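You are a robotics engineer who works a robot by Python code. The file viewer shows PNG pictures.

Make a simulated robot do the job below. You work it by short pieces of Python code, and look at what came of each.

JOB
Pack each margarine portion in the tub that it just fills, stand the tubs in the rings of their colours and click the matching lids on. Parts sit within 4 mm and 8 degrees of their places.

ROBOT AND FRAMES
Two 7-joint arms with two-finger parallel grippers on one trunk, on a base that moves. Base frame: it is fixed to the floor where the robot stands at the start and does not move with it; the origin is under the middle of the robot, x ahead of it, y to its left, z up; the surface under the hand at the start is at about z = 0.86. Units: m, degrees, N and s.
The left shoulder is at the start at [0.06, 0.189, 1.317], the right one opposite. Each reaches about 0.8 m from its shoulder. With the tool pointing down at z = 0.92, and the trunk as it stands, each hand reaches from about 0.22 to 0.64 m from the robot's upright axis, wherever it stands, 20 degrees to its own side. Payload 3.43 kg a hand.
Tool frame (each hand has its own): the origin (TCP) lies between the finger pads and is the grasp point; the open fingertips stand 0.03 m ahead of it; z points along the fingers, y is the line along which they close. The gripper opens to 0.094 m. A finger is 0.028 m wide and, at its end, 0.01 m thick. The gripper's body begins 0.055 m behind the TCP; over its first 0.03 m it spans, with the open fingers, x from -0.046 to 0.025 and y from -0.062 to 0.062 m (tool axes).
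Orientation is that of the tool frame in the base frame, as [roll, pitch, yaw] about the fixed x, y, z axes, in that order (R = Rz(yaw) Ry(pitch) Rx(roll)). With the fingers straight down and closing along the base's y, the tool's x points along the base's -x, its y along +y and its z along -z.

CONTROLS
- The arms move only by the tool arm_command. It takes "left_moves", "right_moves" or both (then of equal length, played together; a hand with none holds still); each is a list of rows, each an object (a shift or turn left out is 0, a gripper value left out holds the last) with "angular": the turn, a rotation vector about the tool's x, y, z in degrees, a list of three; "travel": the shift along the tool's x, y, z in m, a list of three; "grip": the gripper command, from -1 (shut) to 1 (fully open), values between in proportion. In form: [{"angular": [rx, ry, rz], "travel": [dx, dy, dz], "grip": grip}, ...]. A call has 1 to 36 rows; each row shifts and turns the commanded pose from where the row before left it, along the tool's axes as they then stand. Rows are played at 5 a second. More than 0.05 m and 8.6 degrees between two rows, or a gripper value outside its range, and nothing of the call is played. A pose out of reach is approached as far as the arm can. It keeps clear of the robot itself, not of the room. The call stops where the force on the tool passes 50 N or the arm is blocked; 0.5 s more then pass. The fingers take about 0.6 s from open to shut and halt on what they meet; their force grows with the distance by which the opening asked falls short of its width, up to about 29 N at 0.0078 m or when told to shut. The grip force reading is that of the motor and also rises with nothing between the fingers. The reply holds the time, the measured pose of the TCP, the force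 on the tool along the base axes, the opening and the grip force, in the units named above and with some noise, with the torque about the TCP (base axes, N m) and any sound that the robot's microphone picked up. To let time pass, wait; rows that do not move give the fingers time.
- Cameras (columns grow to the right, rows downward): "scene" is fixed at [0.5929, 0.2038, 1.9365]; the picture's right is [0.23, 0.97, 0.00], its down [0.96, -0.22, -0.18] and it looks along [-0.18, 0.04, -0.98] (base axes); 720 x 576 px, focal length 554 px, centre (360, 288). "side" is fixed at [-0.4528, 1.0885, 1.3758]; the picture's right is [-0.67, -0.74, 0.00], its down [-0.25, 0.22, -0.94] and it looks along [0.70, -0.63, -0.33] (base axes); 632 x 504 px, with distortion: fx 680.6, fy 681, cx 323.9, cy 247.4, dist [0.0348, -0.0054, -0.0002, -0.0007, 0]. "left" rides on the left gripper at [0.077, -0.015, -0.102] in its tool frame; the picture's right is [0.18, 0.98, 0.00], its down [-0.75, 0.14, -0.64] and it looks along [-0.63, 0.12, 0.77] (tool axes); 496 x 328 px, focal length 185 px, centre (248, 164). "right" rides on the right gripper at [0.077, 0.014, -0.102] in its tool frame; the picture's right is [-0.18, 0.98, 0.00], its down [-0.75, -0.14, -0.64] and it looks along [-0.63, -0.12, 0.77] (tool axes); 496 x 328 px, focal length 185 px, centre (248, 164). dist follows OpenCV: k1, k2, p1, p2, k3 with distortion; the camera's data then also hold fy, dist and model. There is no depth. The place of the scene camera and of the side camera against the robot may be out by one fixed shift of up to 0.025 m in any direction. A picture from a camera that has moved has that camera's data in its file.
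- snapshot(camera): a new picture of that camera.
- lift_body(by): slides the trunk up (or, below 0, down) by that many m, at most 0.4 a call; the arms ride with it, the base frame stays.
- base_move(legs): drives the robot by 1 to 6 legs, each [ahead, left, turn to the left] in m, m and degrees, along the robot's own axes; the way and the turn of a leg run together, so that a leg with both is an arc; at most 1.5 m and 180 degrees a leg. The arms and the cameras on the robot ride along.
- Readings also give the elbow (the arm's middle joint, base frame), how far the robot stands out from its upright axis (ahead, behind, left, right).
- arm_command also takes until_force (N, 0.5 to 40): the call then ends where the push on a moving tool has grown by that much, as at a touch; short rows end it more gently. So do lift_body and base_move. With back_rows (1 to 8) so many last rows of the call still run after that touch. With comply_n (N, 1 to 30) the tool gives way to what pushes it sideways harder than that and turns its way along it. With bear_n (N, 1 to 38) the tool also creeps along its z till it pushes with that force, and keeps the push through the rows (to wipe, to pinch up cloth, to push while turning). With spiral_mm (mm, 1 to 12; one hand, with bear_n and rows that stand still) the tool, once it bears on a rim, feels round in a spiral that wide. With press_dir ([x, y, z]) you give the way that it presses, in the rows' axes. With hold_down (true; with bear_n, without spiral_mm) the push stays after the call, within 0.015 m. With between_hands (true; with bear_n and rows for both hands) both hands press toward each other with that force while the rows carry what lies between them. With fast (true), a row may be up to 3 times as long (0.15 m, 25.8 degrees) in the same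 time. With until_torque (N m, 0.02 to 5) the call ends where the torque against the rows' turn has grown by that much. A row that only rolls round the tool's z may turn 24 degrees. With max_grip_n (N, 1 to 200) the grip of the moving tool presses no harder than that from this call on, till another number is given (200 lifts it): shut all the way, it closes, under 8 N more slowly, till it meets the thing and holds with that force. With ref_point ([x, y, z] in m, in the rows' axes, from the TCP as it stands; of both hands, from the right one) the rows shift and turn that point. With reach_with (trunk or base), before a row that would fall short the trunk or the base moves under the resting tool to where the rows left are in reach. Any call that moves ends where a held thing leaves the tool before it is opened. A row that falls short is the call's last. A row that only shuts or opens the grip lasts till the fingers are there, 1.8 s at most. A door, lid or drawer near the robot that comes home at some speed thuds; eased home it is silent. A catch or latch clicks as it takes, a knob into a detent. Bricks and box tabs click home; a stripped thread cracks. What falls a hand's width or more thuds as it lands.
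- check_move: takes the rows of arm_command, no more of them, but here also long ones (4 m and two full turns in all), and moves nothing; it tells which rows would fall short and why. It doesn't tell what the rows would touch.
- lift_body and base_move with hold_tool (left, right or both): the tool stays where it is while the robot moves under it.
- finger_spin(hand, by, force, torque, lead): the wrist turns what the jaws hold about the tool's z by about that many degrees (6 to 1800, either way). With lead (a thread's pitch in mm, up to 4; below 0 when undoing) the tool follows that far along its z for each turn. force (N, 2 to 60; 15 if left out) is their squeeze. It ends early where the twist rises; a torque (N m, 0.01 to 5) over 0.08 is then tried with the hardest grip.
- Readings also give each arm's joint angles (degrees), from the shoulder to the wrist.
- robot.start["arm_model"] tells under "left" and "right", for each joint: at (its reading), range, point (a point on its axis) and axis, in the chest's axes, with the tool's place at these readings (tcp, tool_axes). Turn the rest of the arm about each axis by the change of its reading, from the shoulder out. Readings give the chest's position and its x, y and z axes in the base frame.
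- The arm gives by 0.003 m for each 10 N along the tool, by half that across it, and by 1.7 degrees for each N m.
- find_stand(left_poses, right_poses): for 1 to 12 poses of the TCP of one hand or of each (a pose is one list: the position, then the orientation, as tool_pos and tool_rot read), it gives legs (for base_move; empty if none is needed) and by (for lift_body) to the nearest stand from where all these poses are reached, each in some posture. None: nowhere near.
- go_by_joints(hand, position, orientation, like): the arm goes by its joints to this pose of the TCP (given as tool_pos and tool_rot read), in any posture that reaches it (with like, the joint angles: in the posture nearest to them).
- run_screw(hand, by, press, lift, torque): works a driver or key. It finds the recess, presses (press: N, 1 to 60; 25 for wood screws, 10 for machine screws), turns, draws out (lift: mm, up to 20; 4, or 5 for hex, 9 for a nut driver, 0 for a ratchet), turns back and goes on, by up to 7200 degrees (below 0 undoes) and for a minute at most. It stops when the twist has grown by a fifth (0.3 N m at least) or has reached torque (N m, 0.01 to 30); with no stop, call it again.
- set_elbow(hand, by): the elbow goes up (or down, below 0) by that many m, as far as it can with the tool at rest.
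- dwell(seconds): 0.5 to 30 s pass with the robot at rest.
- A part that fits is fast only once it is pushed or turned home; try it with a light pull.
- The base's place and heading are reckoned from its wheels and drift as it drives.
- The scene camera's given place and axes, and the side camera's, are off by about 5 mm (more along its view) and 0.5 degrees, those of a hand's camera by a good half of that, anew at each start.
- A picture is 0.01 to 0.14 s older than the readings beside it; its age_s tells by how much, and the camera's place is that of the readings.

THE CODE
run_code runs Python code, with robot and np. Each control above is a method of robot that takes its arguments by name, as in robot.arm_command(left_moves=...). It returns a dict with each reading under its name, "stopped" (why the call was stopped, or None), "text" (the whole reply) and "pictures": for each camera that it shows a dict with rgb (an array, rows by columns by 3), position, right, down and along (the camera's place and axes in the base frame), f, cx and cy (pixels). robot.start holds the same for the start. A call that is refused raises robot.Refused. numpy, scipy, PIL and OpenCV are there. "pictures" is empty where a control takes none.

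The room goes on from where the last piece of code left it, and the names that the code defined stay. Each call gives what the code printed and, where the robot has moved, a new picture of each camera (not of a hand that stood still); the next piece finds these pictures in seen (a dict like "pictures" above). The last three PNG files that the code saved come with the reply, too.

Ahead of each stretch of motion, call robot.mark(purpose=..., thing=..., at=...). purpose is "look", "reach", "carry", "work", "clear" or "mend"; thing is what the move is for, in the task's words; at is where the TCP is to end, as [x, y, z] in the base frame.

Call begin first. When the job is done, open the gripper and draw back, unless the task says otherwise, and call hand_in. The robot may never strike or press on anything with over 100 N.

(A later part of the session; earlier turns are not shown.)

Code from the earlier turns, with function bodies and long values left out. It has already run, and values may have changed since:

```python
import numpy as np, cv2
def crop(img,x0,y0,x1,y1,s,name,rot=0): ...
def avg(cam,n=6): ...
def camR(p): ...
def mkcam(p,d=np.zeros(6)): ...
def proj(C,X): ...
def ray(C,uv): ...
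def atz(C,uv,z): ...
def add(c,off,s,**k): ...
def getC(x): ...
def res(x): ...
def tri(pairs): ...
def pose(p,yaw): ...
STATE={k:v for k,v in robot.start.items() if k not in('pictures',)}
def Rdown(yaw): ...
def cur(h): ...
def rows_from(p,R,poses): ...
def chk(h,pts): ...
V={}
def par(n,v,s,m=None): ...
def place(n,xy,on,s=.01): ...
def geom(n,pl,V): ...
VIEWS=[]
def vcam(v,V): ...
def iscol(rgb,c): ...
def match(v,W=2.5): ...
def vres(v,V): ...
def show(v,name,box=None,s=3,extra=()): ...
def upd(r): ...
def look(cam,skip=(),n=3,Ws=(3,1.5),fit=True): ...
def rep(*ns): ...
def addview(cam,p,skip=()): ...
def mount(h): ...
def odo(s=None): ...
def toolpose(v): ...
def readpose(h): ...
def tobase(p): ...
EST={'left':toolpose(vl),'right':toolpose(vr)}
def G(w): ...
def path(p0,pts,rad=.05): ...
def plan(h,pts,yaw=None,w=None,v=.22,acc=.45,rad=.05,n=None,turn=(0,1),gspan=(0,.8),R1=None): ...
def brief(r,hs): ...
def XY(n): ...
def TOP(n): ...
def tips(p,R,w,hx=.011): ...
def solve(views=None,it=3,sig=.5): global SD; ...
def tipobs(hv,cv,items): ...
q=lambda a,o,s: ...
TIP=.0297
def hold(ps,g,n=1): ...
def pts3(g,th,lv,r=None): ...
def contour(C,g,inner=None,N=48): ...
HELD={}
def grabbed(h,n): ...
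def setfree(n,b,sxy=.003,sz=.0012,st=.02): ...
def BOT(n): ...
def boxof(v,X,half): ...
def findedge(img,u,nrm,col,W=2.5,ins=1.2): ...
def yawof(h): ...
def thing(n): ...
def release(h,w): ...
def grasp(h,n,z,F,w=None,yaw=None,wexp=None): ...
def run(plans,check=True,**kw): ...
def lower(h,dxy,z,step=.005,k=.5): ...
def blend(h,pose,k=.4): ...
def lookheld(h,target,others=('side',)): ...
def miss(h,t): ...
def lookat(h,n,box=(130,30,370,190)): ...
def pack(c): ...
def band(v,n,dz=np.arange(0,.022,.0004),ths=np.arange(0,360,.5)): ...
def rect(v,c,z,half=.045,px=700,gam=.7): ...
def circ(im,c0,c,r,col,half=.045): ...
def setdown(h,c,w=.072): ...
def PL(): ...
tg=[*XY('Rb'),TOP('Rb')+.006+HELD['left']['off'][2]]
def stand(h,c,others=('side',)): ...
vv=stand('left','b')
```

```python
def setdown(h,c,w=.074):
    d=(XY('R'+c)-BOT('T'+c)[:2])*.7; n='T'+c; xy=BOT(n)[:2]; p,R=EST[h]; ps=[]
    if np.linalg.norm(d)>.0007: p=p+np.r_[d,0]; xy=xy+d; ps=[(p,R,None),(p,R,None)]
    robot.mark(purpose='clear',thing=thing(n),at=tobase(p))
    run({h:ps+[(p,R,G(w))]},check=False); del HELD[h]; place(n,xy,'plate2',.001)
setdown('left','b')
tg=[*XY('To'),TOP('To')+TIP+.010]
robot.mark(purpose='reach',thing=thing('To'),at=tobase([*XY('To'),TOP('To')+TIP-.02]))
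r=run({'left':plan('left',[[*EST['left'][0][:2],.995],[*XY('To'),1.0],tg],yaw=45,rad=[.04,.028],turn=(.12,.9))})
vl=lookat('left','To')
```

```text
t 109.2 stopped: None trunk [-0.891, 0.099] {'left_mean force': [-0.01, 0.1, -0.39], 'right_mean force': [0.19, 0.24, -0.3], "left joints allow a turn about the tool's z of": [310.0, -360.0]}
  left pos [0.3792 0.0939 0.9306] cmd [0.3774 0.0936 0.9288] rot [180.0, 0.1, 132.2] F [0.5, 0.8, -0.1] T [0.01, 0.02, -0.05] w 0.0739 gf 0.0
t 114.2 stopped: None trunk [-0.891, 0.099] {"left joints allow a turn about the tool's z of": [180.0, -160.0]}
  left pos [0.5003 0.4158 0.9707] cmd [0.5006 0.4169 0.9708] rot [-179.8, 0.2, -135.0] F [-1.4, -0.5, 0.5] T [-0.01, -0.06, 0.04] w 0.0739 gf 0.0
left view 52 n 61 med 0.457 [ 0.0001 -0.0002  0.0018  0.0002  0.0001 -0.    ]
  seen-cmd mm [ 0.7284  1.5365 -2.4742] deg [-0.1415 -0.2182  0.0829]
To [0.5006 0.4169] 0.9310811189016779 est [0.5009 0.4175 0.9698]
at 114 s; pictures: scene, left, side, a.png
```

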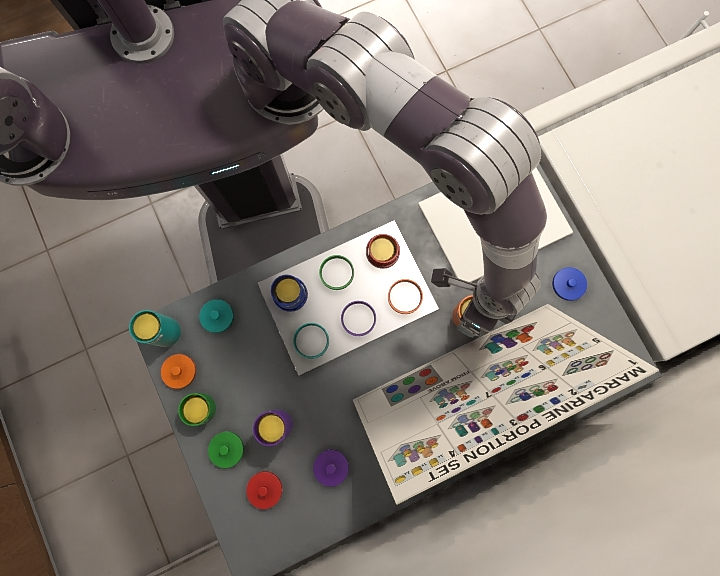

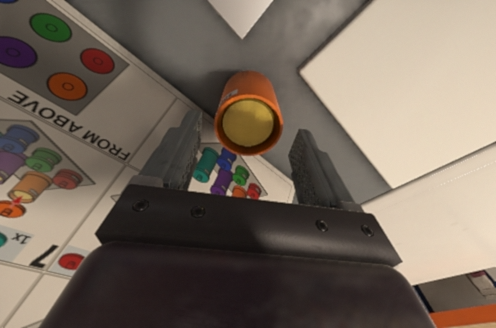

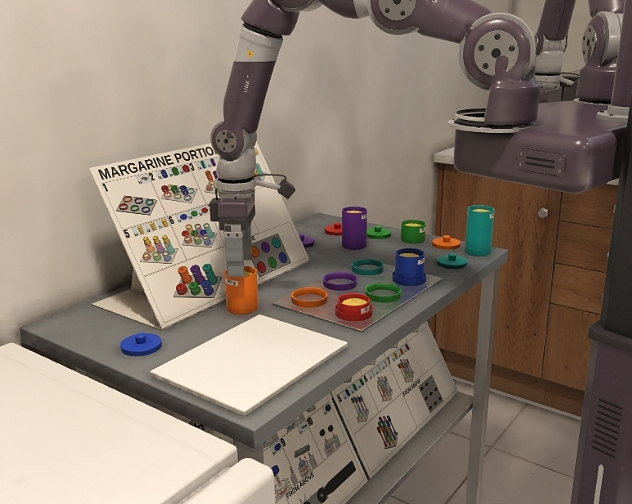

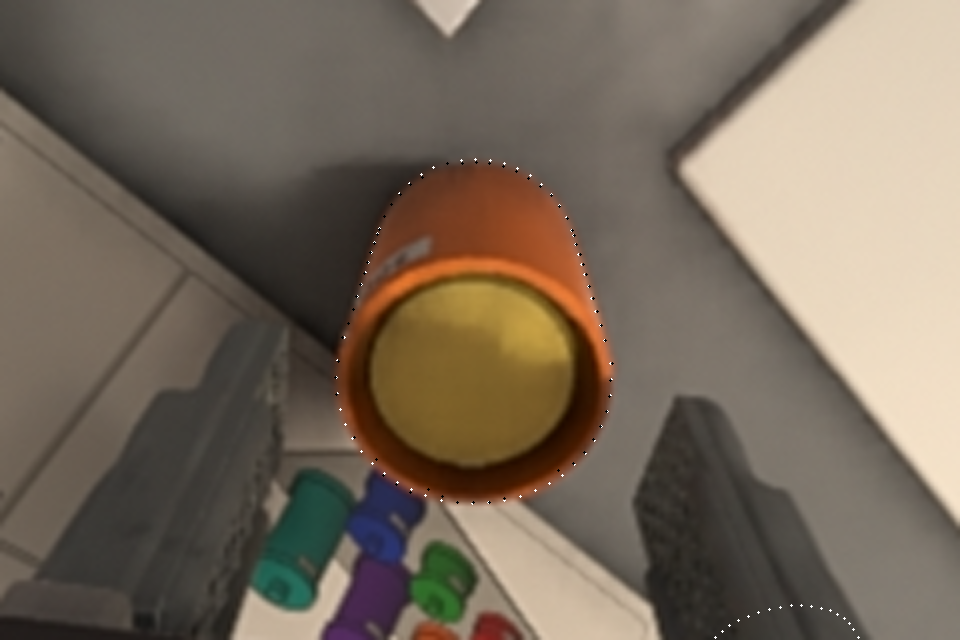

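```python
blend('left',readpose('left'),.4)
grasp('left','To',TOP('To')+TIP-.020,14,yaw=45,wexp=.057)
tg=[*XY('Ro'),TOP('Ro')+.005+HELD['left']['off'][2]]
robot.mark(purpose='carry',thing=thing('To'),at=tobase([*XY('Ro'),PL()+HELD['left']['off'][2]]))
r=run({'left':plan('left',[[*EST['left'][0][:2],.985],[*XY('Ro'),.985],tg],yaw=-45.5,rad=[.035,.022],acc=.25,v=.09,turn=(.08,.95))})
vv=lookheld('left','Ro')
```

```text
seen-cmd mm [-0.6083 -1.6631  0.9348] deg [ 0.0567 -0.1955 -0.0024]
t 116.6 stopped: None trunk [-0.892, 0.098] {"left joints allow a turn about the tool's z of": [180.0, -160.0]}
  left pos [0.5007 0.4172 0.9425] cmd [0.5006 0.4169 0.9408] rot [179.9, -0.3, -135.0] F [0.0, -0.2, 0.3] T [0.01, -0.04, -0.04] w 0.0572 gf 14.2
t 120.0 stopped: None trunk [-0.892, 0.098] {"left joints allow a turn about the tool's z of": [260.0, -360.0]}
  left pos [0.436  0.3076 0.9628] cmd [0.4358 0.3089 0.9616] rot [-179.9, -0.1, 134.7] F [-0.3, 0.6, -0.7] T [-0.04, -0.04, 0.01] w 0.0571 gf 14.0
tool [0.4352 0.308  0.9617] [-179.9089   -0.0914  134.6832] off was [ 0.     -0.      0.0819] now [0.0005 0.0004 0.0821] tilt [ 0.2035 -0.3044] sd [0.0005 0.0005 0.0078 0.0068]
held-target mm [-0.8522 -0.3258] gap 0.004866731974149219 [('left', [('Ro', 27), ('To', 37)]), ('side', [('Ro', 14), ('To', 44)])]
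  seen-cmd mm [-0.6134 -0.8908  0.1586] deg [0.0011 0.129  0.1832]
at 120 s; pictures: scene, left, side, a.png
```

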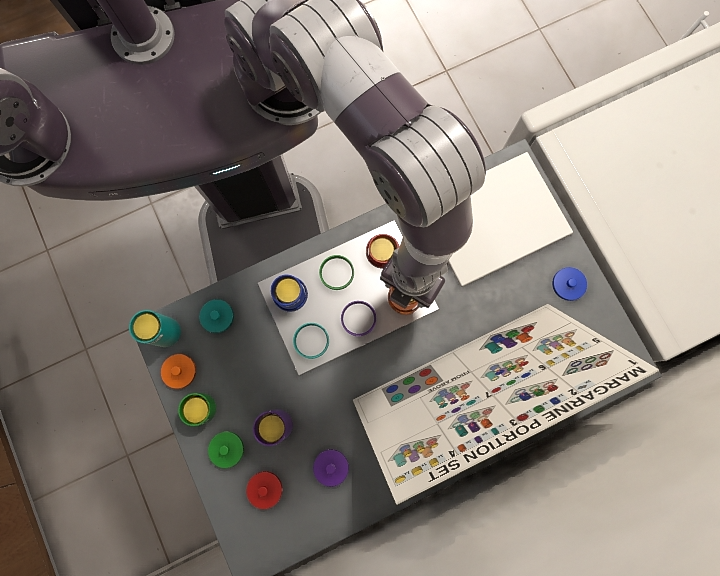

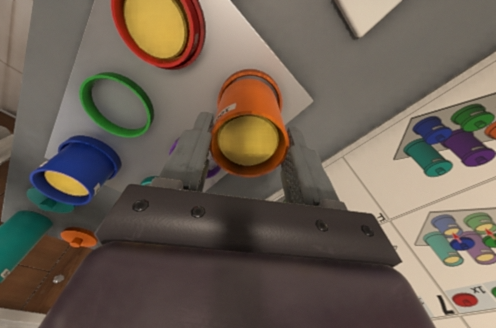

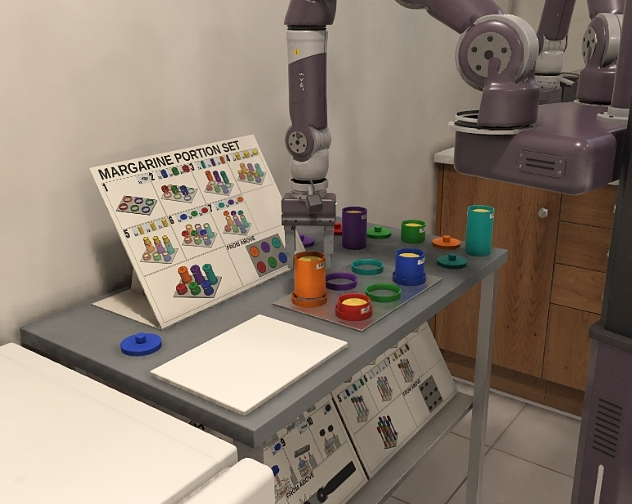

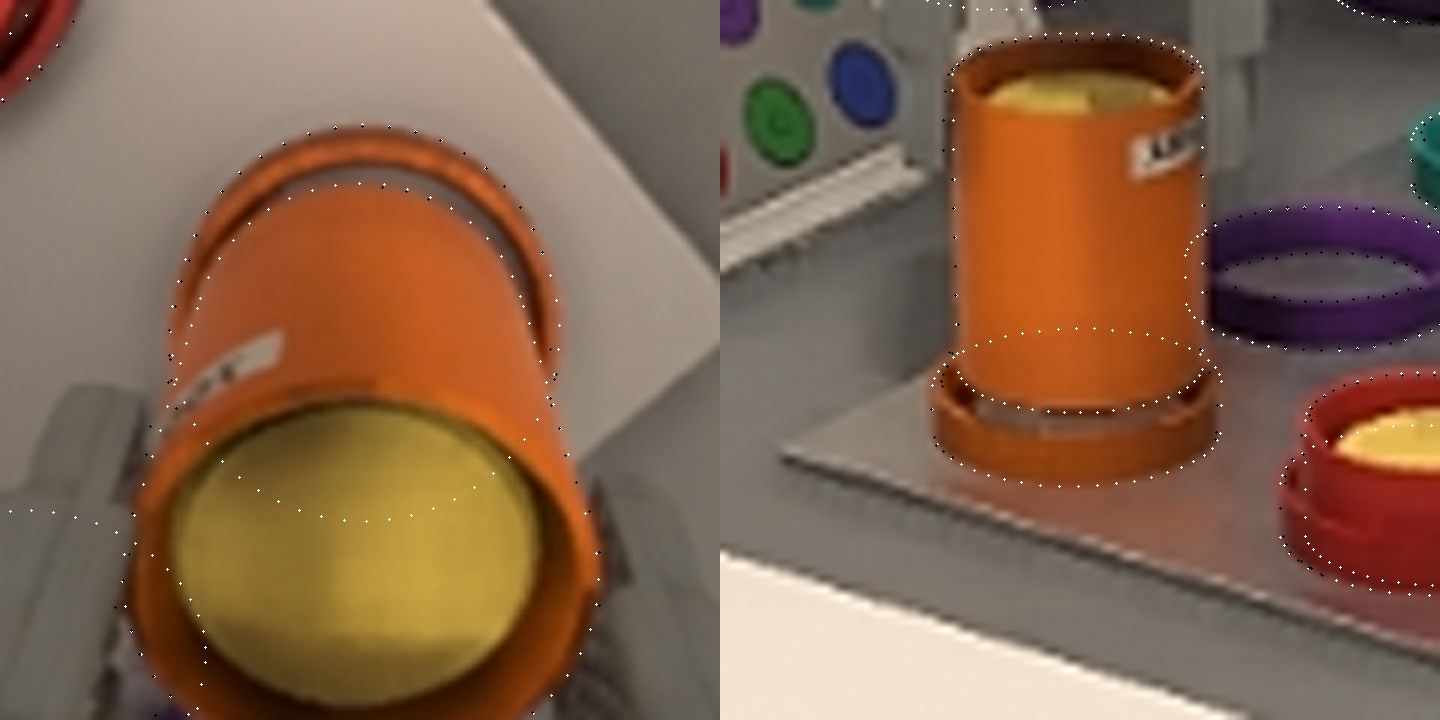

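```python
blend('left',toolpose(vv[0]),.6); print(miss('left','Ro'))
vv=stand('left','o')
```

```text
seen-cmd mm [-0.368  -0.5345  0.0951] deg [0.0007 0.0774 0.1099]
[0.0007 0.0001]
t 121.8 stopped: None trunk [-0.889, 0.101] {"left joints allow a turn about the tool's z of": [260.0, -360.0]}
  left pos [0.4363 0.3082 0.9468] cmd [0.4359 0.3083 0.9449] rot [-179.8, -0.2, 134.7] F [-0.5, 0.2, 1.5] T [0.04, 0.03, 0.01] w 0.0571 gf 14.2
expected z 0.9459371128055758
tool [0.4366 0.3085 0.9463] [-179.8155   -0.0849  134.7672] off was [0.0005 0.0004 0.0821] now [0.0012 0.0007 0.0818] tilt [-0.0652 -0.6991] sd [0.0009 0.0008 0.0125 0.0114]
held-target mm [0.2426 0.6984] gap -0.010262568600525546 [('left', [('Ro', 29), ('To', 33)]), ('side', [('Ro', 17), ('To', 40)])]
  seen-cmd mm [0.663  0.2068 1.362 ] deg [-0.0697  0.1419  0.1281]
at 122 s; pictures: scene, left, side, a.png
```

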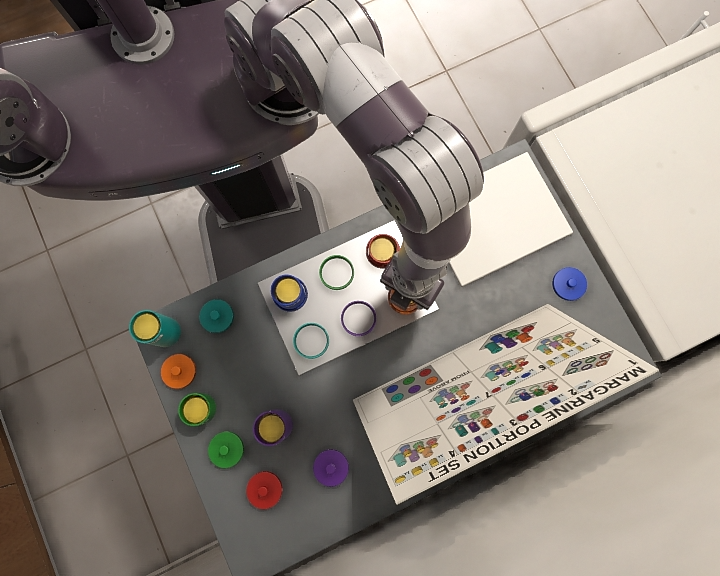

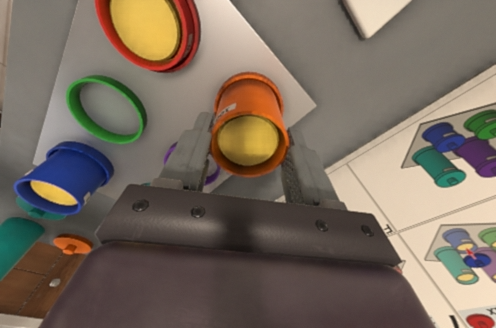

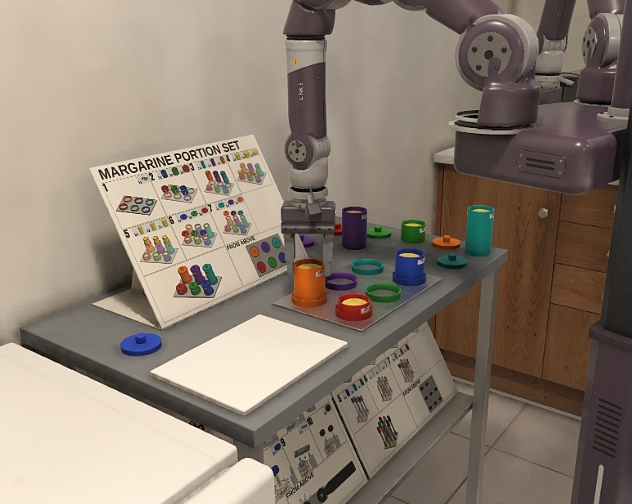

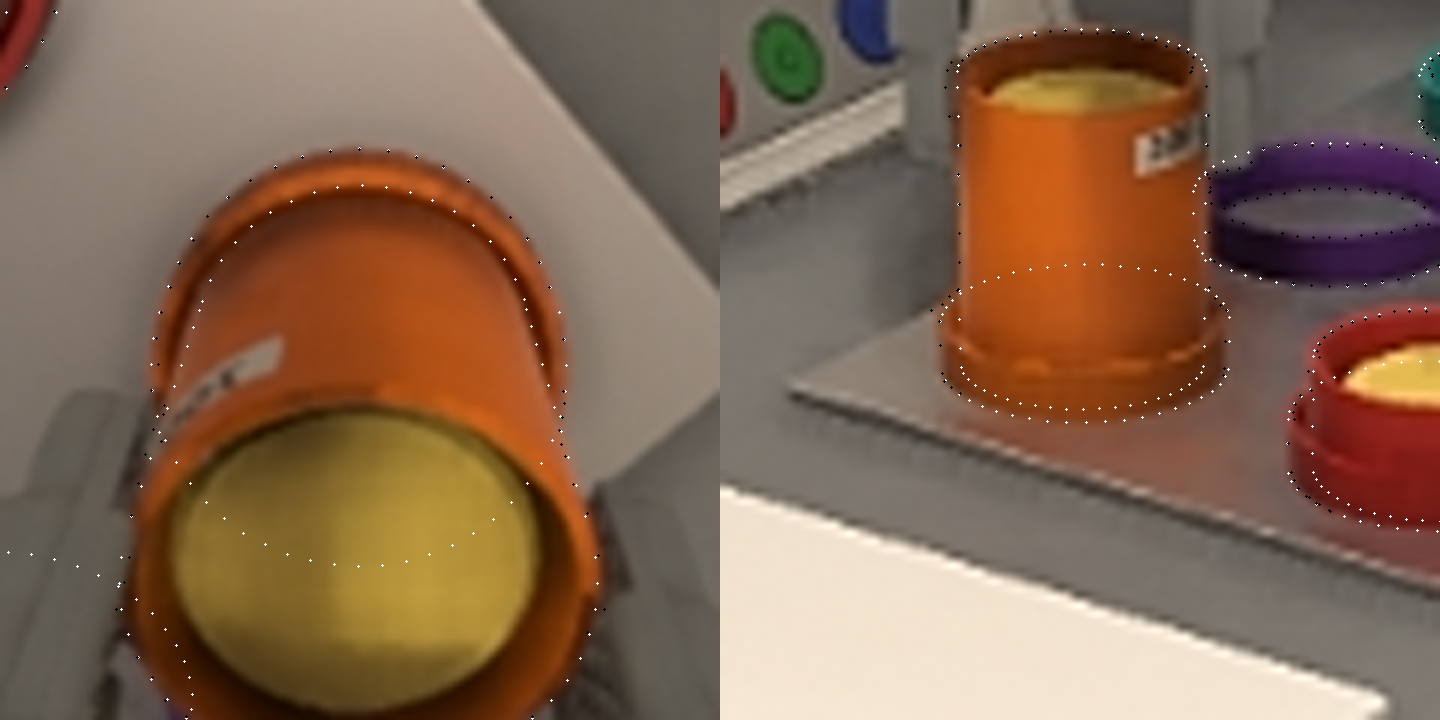

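```python
setdown('left','o')
tg=[.41,.53,1.04]
robot.mark(purpose='clear',thing=thing('To'),at=tobase(tg))
r=run({'left':plan('left',[[*EST['left'][0][:2],1.02],tg],yaw=5,w=.036,rad=.04,turn=(.18,1),gspan=(.35,1))})
blend('right',toolpose([v for v in VIEWS if v['cam']=='right'][-1]),.5)
tg=[*XY('Tg'),TOP('Tg')+TIP+.012]
robot.mark(purpose='reach',thing=thing('Tg'),at=tobase([*XY('Tg'),TOP('Tg')+TIP-.02]))
r=run({'right':plan('right',[[*XY('Tg'),1.01],tg],yaw=20,w=.076,rad=.055)})
vr=lookat('right','Tg')
T_=tips(*toolpose(vr),STATE['right_width']+.0014,hx=.0132)
show(vr,'a.png',(110,50,400,210),5,extra=[T_])
vs=addview('side',avg('side',3)); match(vs,1.5); bx=boxof(vs,EST['right'][0]-[0,0,.03],40); print(bx); show(vs,'b.png',bx,12,extra=[T_])
```

```text
t 122.3 stopped: None trunk [-0.889, 0.101] {'left_mean force': [-0.46, 0.03, 0.37], 'right_mean force': [-0.11, 0.24, -0.39], "left joints allow a turn about the tool's z of": [260.0, -360.0]}
  left pos [0.4361 0.3085 0.9473] cmd [0.4362 0.3084 0.9455] rot [-179.8, -0.2, 134.3] F [-0.6, -0.3, 0.0] T [-0.02, 0.02, 0.03] w 0.0744 gf 0.1
t 125.0 stopped: None trunk [-0.889, 0.101] {"left joints allow a turn about the tool's z of": [120.0, -220.0]}
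  left pos [0.4099 0.53   1.0404] cmd [0.41 0.53 1.04] rot [-179.8, 0.0, -175.5] F [-0.7, -0.1, -0.3] T [0.01, 0.0, 0.0] w 0.0367 gf 0.1
  seen-cmd mm [-0.0168 -1.8415 -0.6807] deg [ 0.0368 -0.0045  0.0378]
t 128.6 stopped: None trunk [-0.889, 0.101] {"right joints allow a turn about the tool's z of": [180.0, -160.0]}
  right pos [ 0.5502 -0.1203  0.9397] cmd [ 0.551  -0.1189  0.9423] rot [-179.8, 0.0, -160.1] F [0.9, -0.2, -0.2] T [-0.01, -0.01, 0.02] w 0.078 gf 0.1
right view 57 n 156 med 0.262 [-0.0002 -0.0012  0.0008  0.0002  0.0009 -0.001 ]
  seen-cmd mm [-0.7015 -0.1431 -2.9589] deg [-0.0937 -0.1784 -0.0706]
Tg [ 0.5508 -0.1189] 0.9006509753956958 est [ 0.5507 -0.119   0.9412]
(373, 179, 453, 259)
at 129 s; pictures: scene, right, left, side, a.png, b.png
```

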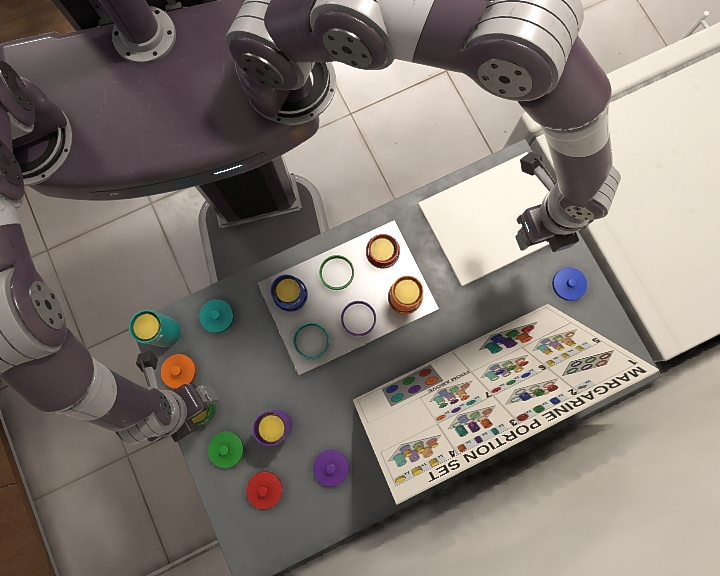

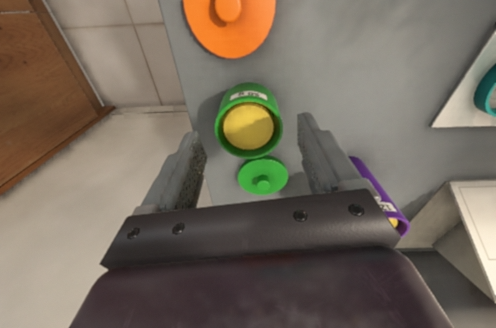

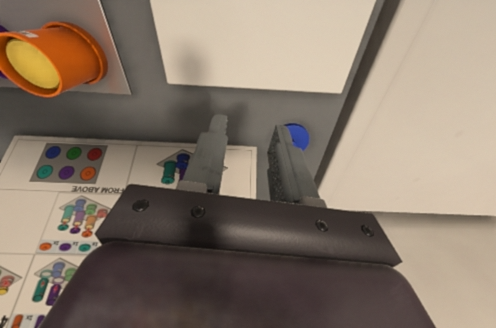

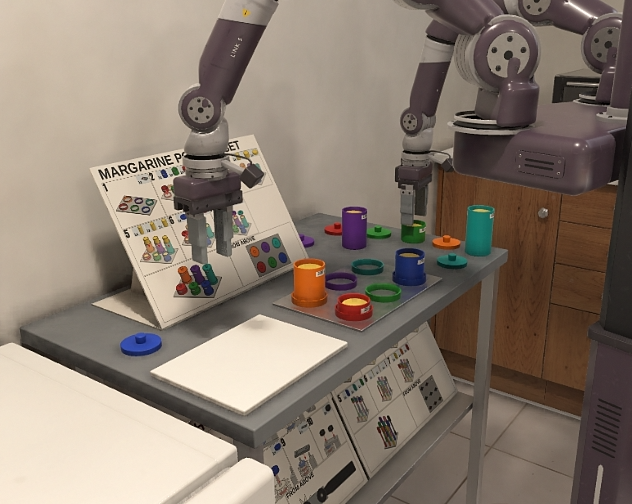

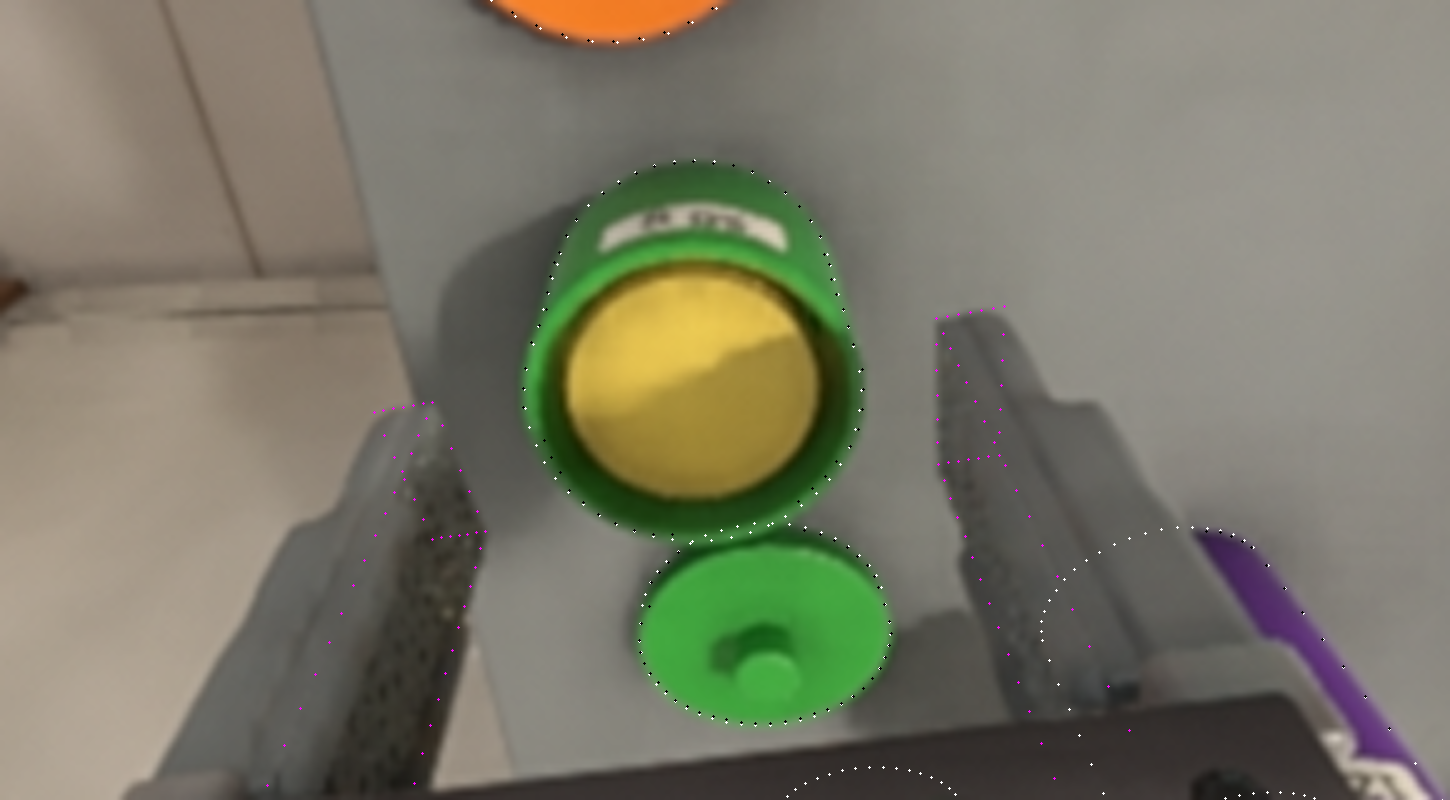

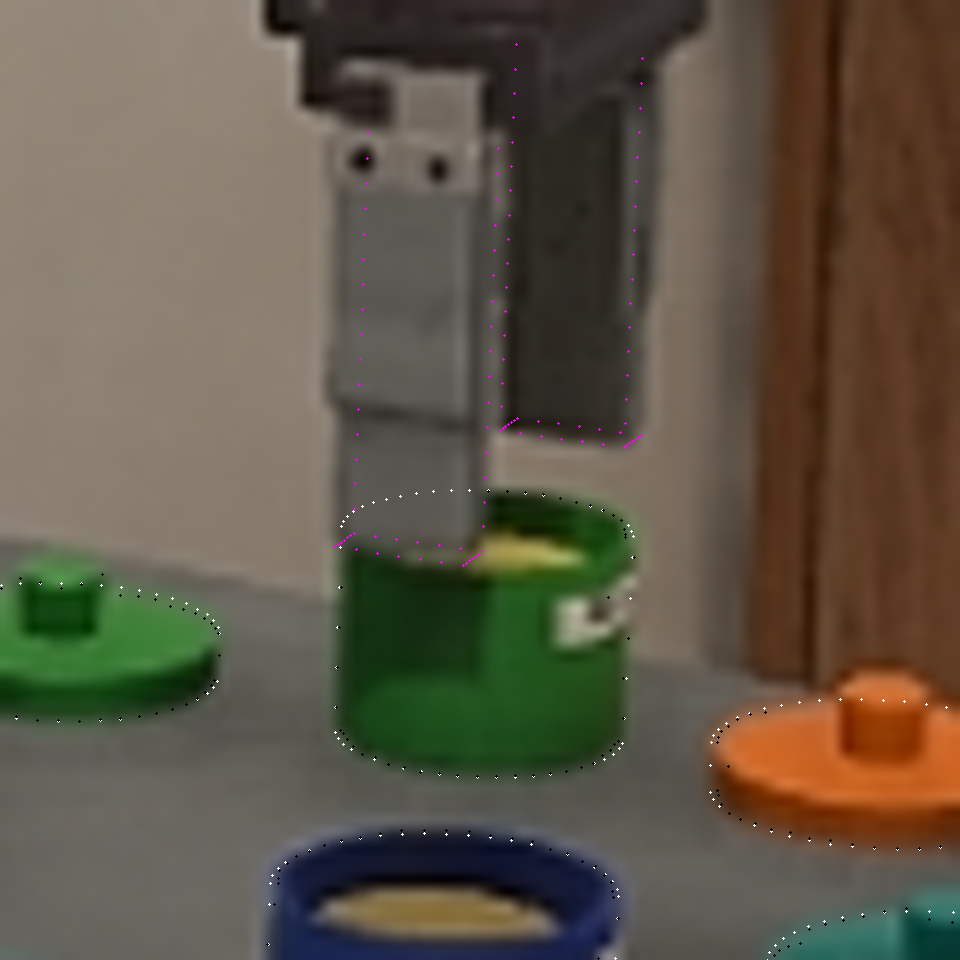

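```python
tipobs(vr,vr,[(1,-1,0,q((436,402),(110,50),5),.6),(1,1,0,q((935,319),(110,50),5),.6),(-1,-1,0,q((486,535),(110,50),5),.6),(-1,1,0,q((937,468),(110,50),5),(.6,1))])
solve(it=1); blend('right',toolpose(vr),.3)
grasp('right','Tg',TOP('Tg')+TIP-.018,14,w=.072,yaw=20,wexp=.057)
tg=[*XY('Rg'),TOP('Rg')+.006+HELD['right']['off'][2]]
robot.mark(purpose='carry',thing=thing('Tg'),at=tobase([*XY('Rg'),PL()+HELD['right']['off'][2]]))
r=run({'right':plan('right',[[*EST['right'][0][:2],.97],[.45,.15,.99],[*XY('Rg'),.98],tg],yaw=20.5,rad=[.04,.06,.035],acc=.3)})
vv=lookheld('right','Rg')
```

```text
seen-cmd mm [-0.3109 -0.0032 -1.8543] deg [-0.0538 -0.1126 -0.0287]
t 130.7 stopped: None trunk [-0.889, 0.101] {"right joints allow a turn about the tool's z of": [180.0, -160.0]}
  right pos [ 0.5518 -0.119   0.9152] cmd [ 0.5508 -0.1188  0.9124] rot [180.0, -0.3, -160.1] F [0.1, 0.6, 0.4] T [0.02, 0.0, -0.02] w 0.0566 gf 13.1
t 134.1 stopped: None trunk [-0.889, 0.101] {"right joints allow a turn about the tool's z of": [130.0, -210.0]}
  right pos [0.3588 0.1906 0.9373] cmd [0.3577 0.1914 0.9342] rot [179.9, 0.0, -159.7] F [-0.4, 0.7, -0.6] T [-0.02, -0.03, 0.02] w 0.0563 gf 12.4
tool [0.3588 0.1897 0.9355] [ 179.8959   -0.0073 -159.6865] off was [-0.     -0.      0.0534] now [0.     0.0002 0.0536] tilt [-0.5234 -0.5453] sd [0.0004 0.0004 0.0113 0.0083]
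held-target mm [ 0.9456 -1.4625] gap 0.007032340411773141 [('right', [('Rg', 30), ('Rg', 14), ('Tg', 53)]), ('side', [('Rg', 36), ('Rg', 6), ('Tg', 27)])]
  seen-cmd mm [ 1.0708 -1.6337  1.3004] deg [ 0.095   0.0431 -0.1865]
at 134 s; pictures: scene, right, side, a.png
```

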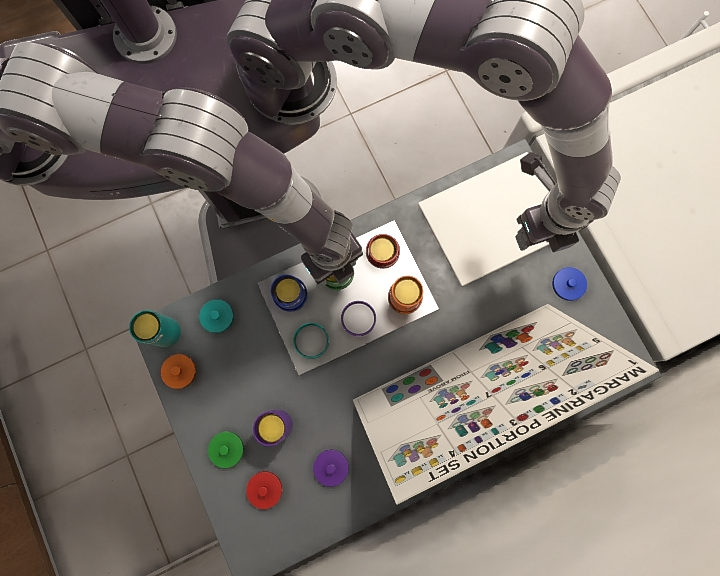

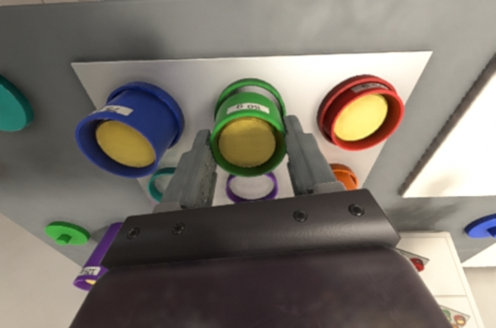

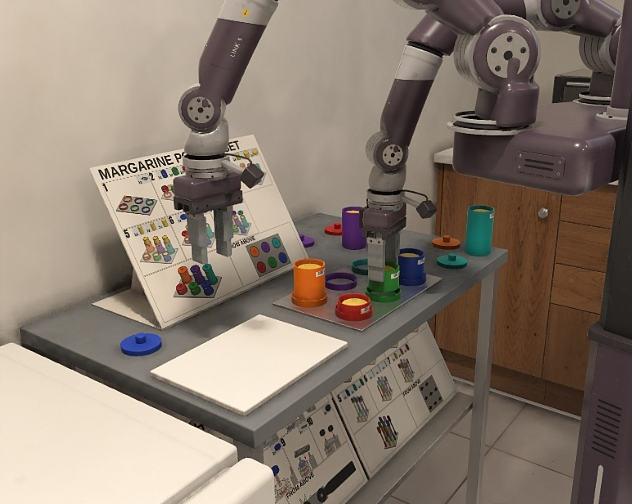

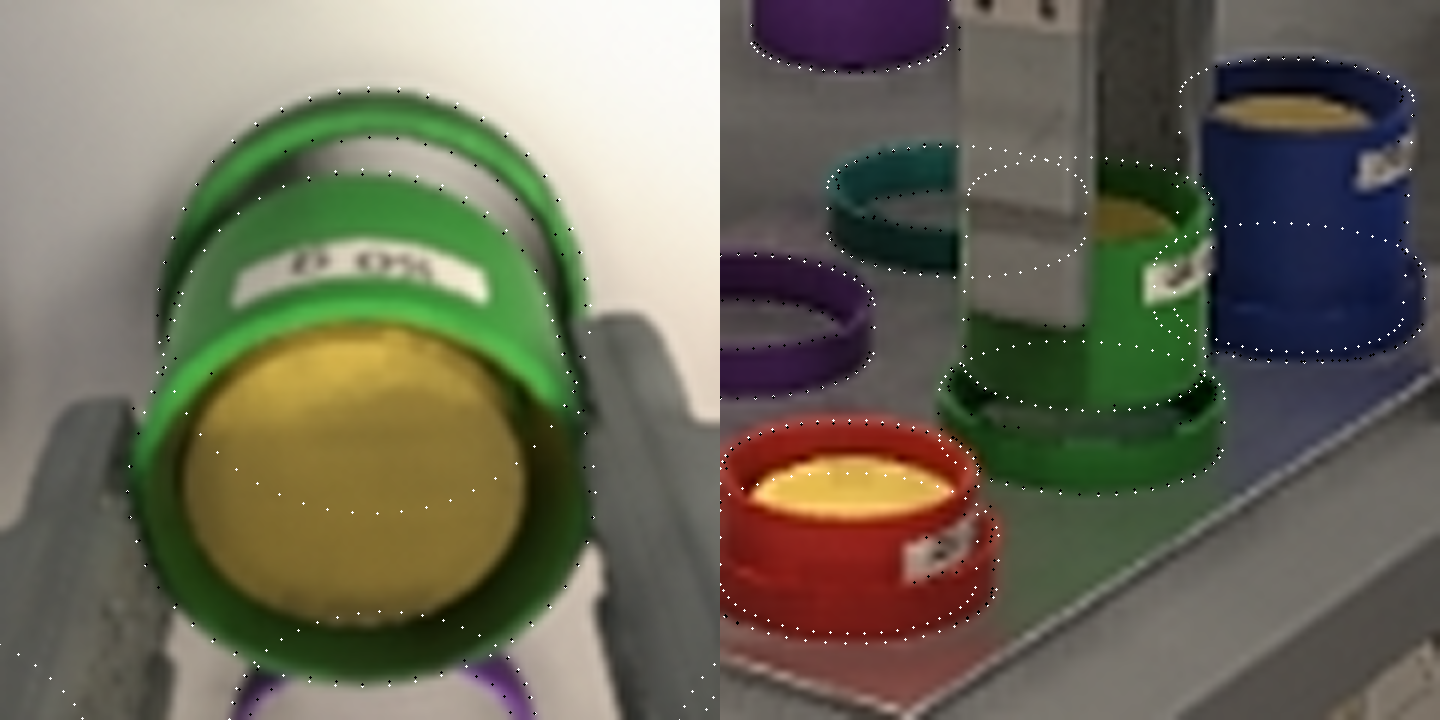

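```python
blend('right',toolpose(vv[0]),.4)
vv=stand('right','g')
```

```text
seen-cmd mm [ 0.6425 -0.9802  0.7803] deg [ 0.057   0.0259 -0.1119]
t 135.7 stopped: stopped in row 5 (right hand): the force on the tool changed by as much as was asked; the commanded pose now lies on the row's line, as far along as the tool got trunk [-0.889, 0.101] {"right joints allow a turn about the tool's z of": [130.0, -210.0], 'stopped in row 5 (right hand)': "the force on the tool changed by as much as was asked; the commanded pose now lies on the row's line, as far along as the tool got"}
  right pos [0.3588 0.1921 0.9274] cmd [0.3588 0.1921 0.9274] rot [-179.9, 0.0, -159.7] F [0.8, -1.4, 0.6] T [-0.05, -0.01, -0.02] w 0.0563 gf 13.0
expected z 0.9175187029915286
tool [0.3572 0.1925 0.9267] [-179.9837   -0.0355 -159.6479] off was [0.     0.0002 0.0536] now [0.0003 0.0006 0.0533] tilt [-0.1381 -1.1832] sd [0.0005 0.0004 0.0145 0.009 ]
held-target mm [-1.0825  1.5822] gap -0.0015348765166205425 [('right', [('Rg', 30), ('Tg', 38)]), ('side', [('Rg', 37), ('Tg', 23)])]
  seen-cmd mm [-0.6214  1.3027 -0.0375] deg [-0.0581  0.0139 -0.0286]
at 136 s; pictures: scene, right, side, a.png
```

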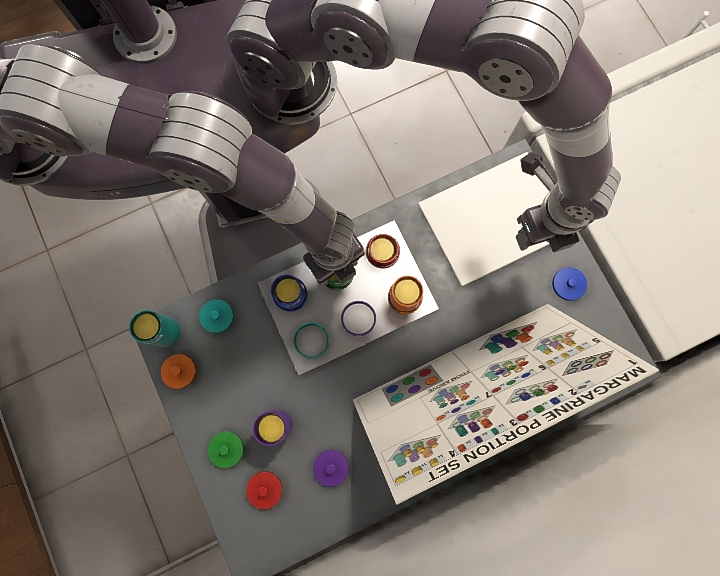

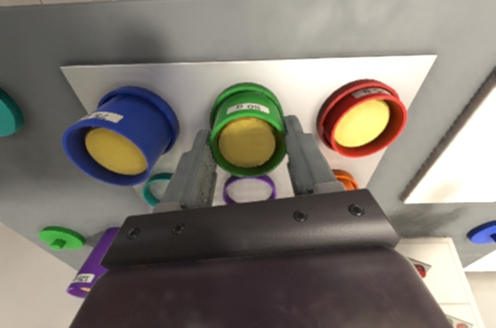

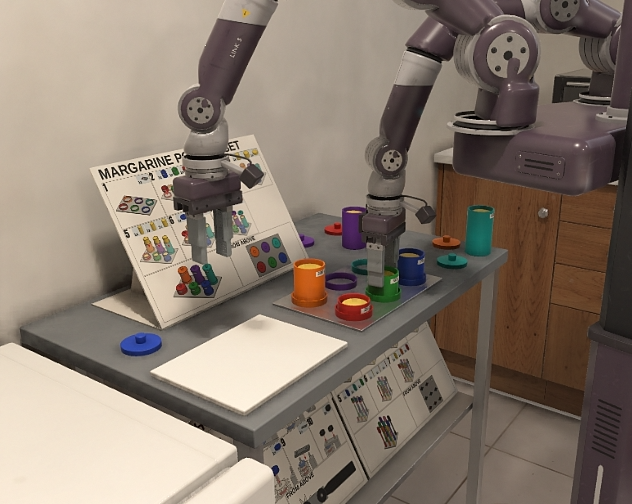

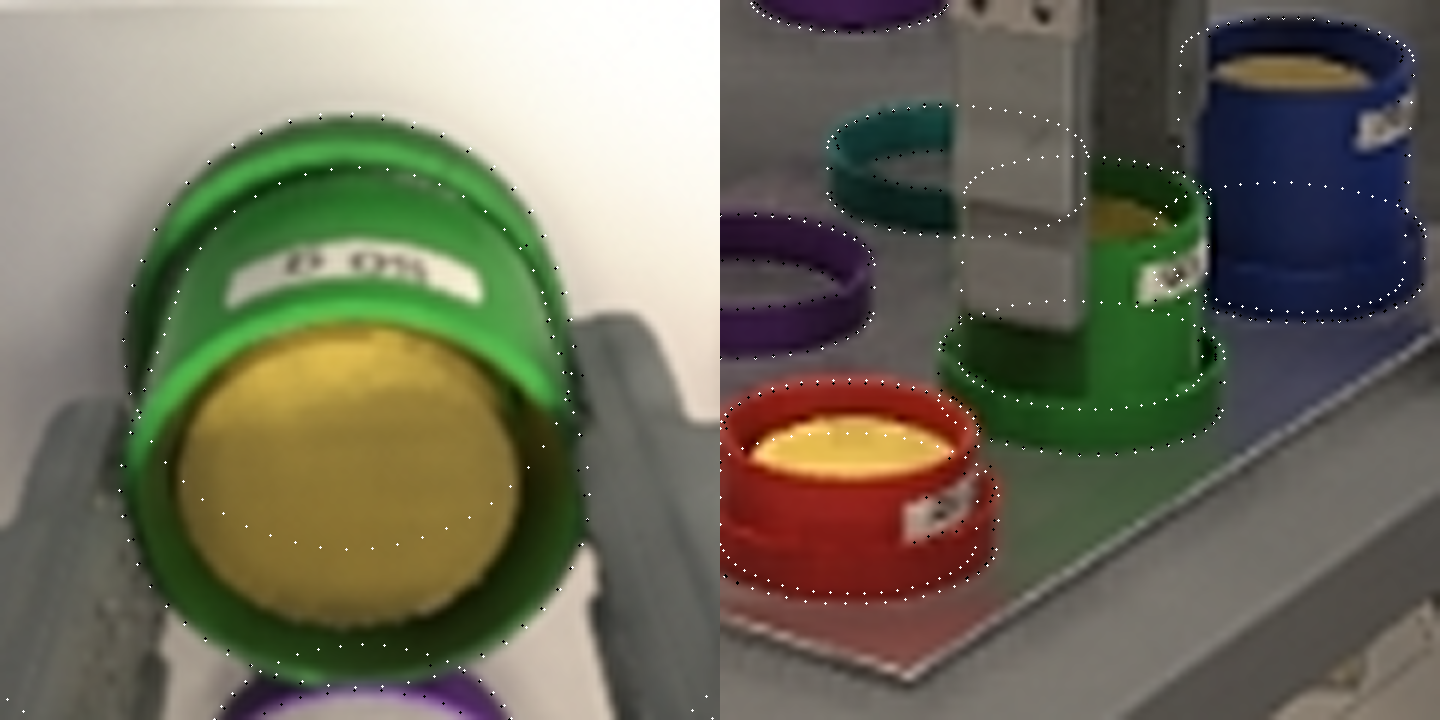

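```python
p,R=EST['right']; a=p+np.array([.0007,-.0013,.0002]); z=PL()+.0535
ps=[(a,R,None)]+[(np.r_[a[:2],zz],R,None) for zz in np.linspace(a[2]-.001,z-.001,5)]
r=run({'right':ps},until_force=7)
if r['stopped']: EST['right']=(np.r_[a[:2],EST['right'][0][2]-.0007],R)
vv=lookheld('right','Rg')
```

```text
t 137.2 stopped: stopped in row 5 (right hand): the force on the tool changed by as much as was asked; the commanded pose now lies on the row's line, as far along as the tool got trunk [-0.889, 0.101] {"right joints allow a turn about the tool's z of": [130.0, -210.0], 'stopped in row 5 (right hand)': "the force on the tool changed by as much as was asked; the commanded pose now lies on the row's line, as far along as the tool got"}
  right pos [0.3582 0.1909 0.9264] cmd [0.3582 0.1909 0.9264] rot [179.9, 0.0, -159.7] F [1.4, 0.0, -0.8] T [0.0, 0.0, -0.01] w 0.0563 gf 12.9
tool [0.3579 0.1919 0.9256] [ 179.9369    0.0751 -159.6822] off was [0.0003 0.0006 0.0533] now [0.0009 0.0006 0.053 ] tilt [ 0.1575 -0.9746] sd [0.0005 0.0004 0.0148 0.0095]
held-target mm [-0.9265  0.9045] gap -0.002342660803205443 [('right', [('Rg', 30), ('Tg', 39)]), ('side', [('Rg', 38), ('Tg', 22)])]
  seen-cmd mm [-0.3712  1.4312 -0.0744] deg [ 0.078  -0.0678 -0.0514]
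at 137 s; pictures: scene, side, a.png
```

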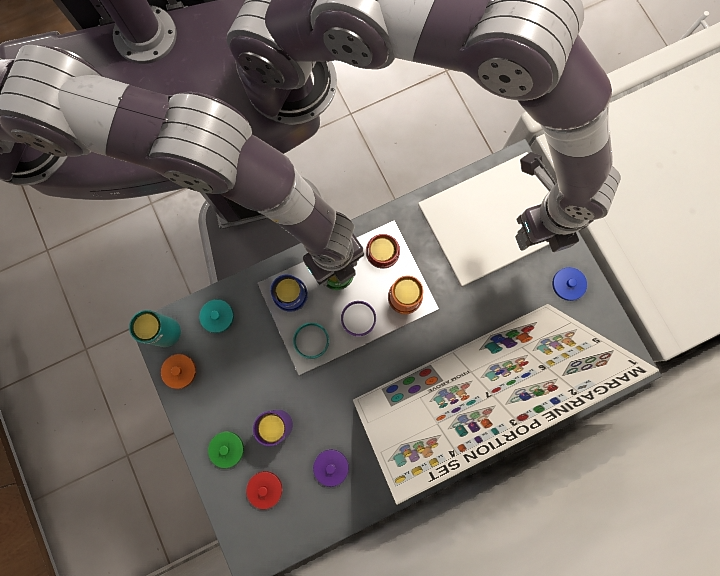

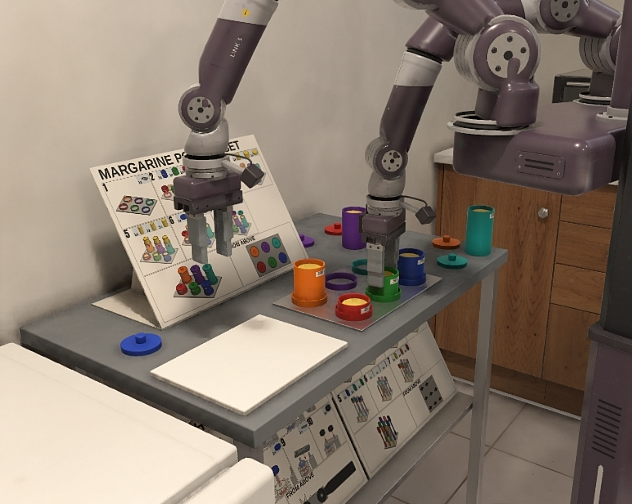

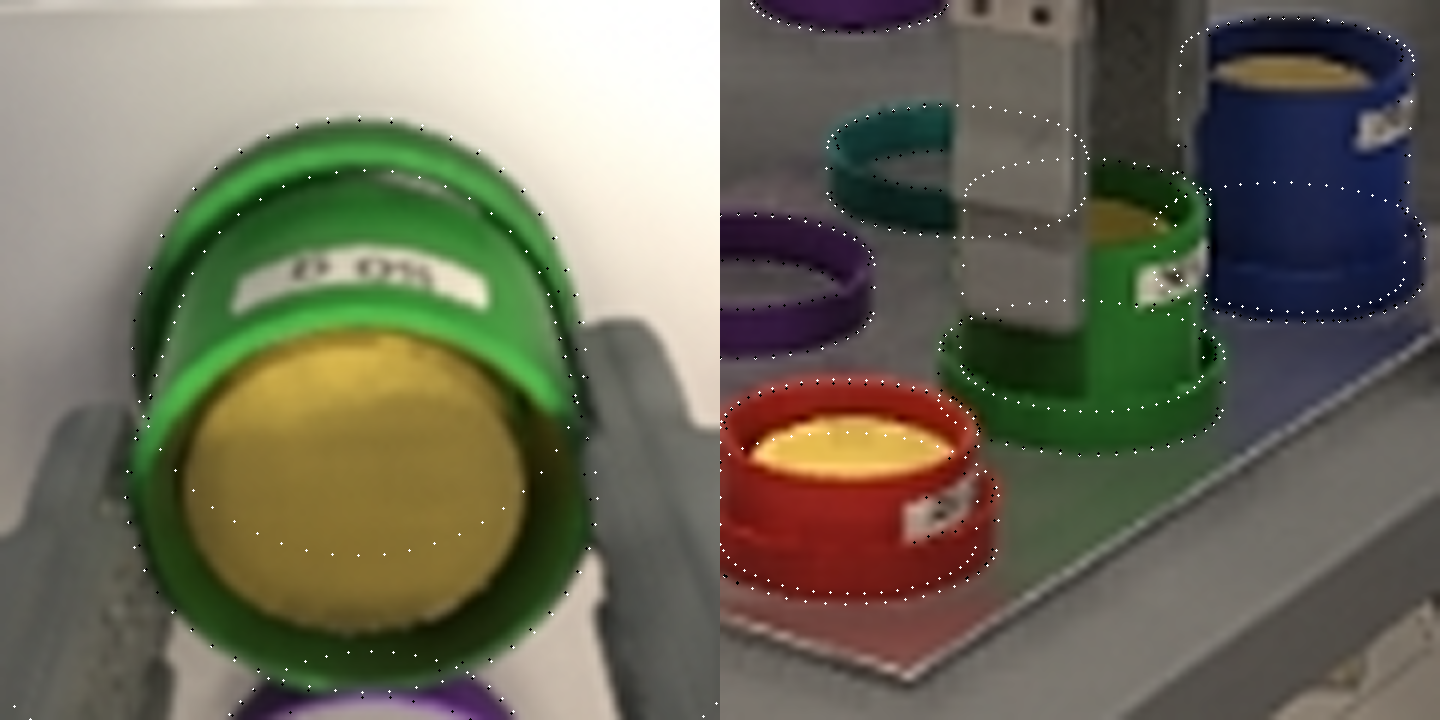

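```python
p,R=EST['right']; a=p+np.array([-.0002,-.0008,.0003]); z=PL()+.0535
ps=[(a,R,None),(a,R,None)]+[(np.r_[a[:2],zz],R,None) for zz in np.linspace(a[2]-.001,z-.001,6)]
r=run({'right':ps},until_force=11)
if r['stopped']: EST['right']=(np.r_[a[:2],EST['right'][0][2]-.0007],R)
HELD['right']['off']=np.array([0,.0002,.0535])
vv=lookheld('right','Rg')
```

```text
t 139.1 stopped: None trunk [-0.889, 0.101] {"right joints allow a turn about the tool's z of": [130.0, -210.0]}
  right pos [0.3573 0.1905 0.9177] cmd [0.3579 0.1902 0.9165] rot [179.9, -0.1, -159.7] F [-0.4, 0.8, 3.5] T [-0.05, 0.03, -0.03] w 0.0563 gf 12.4
tool [0.3576 0.1907 0.9186] [ 179.8647   -0.0484 -159.7436] off was [0.     0.0002 0.0535] now [-0.0001 -0.0013  0.055 ] tilt [-1.1581  1.0533] sd [0.0006 0.0005 0.0147 0.0112]
held-target mm [ 0.3363 -1.6519] gap -0.011401587530588064 [('right', [('Rg', 26), ('Tg', 44)]), ('side', [('Rg', 34), ('Rg', 6), ('Tg', 41)])]
  seen-cmd mm [-0.287   0.4988  2.0395] deg [ 0.0717  0.1002 -0.0923]
at 139 s; pictures: scene, right, side, a.png
```

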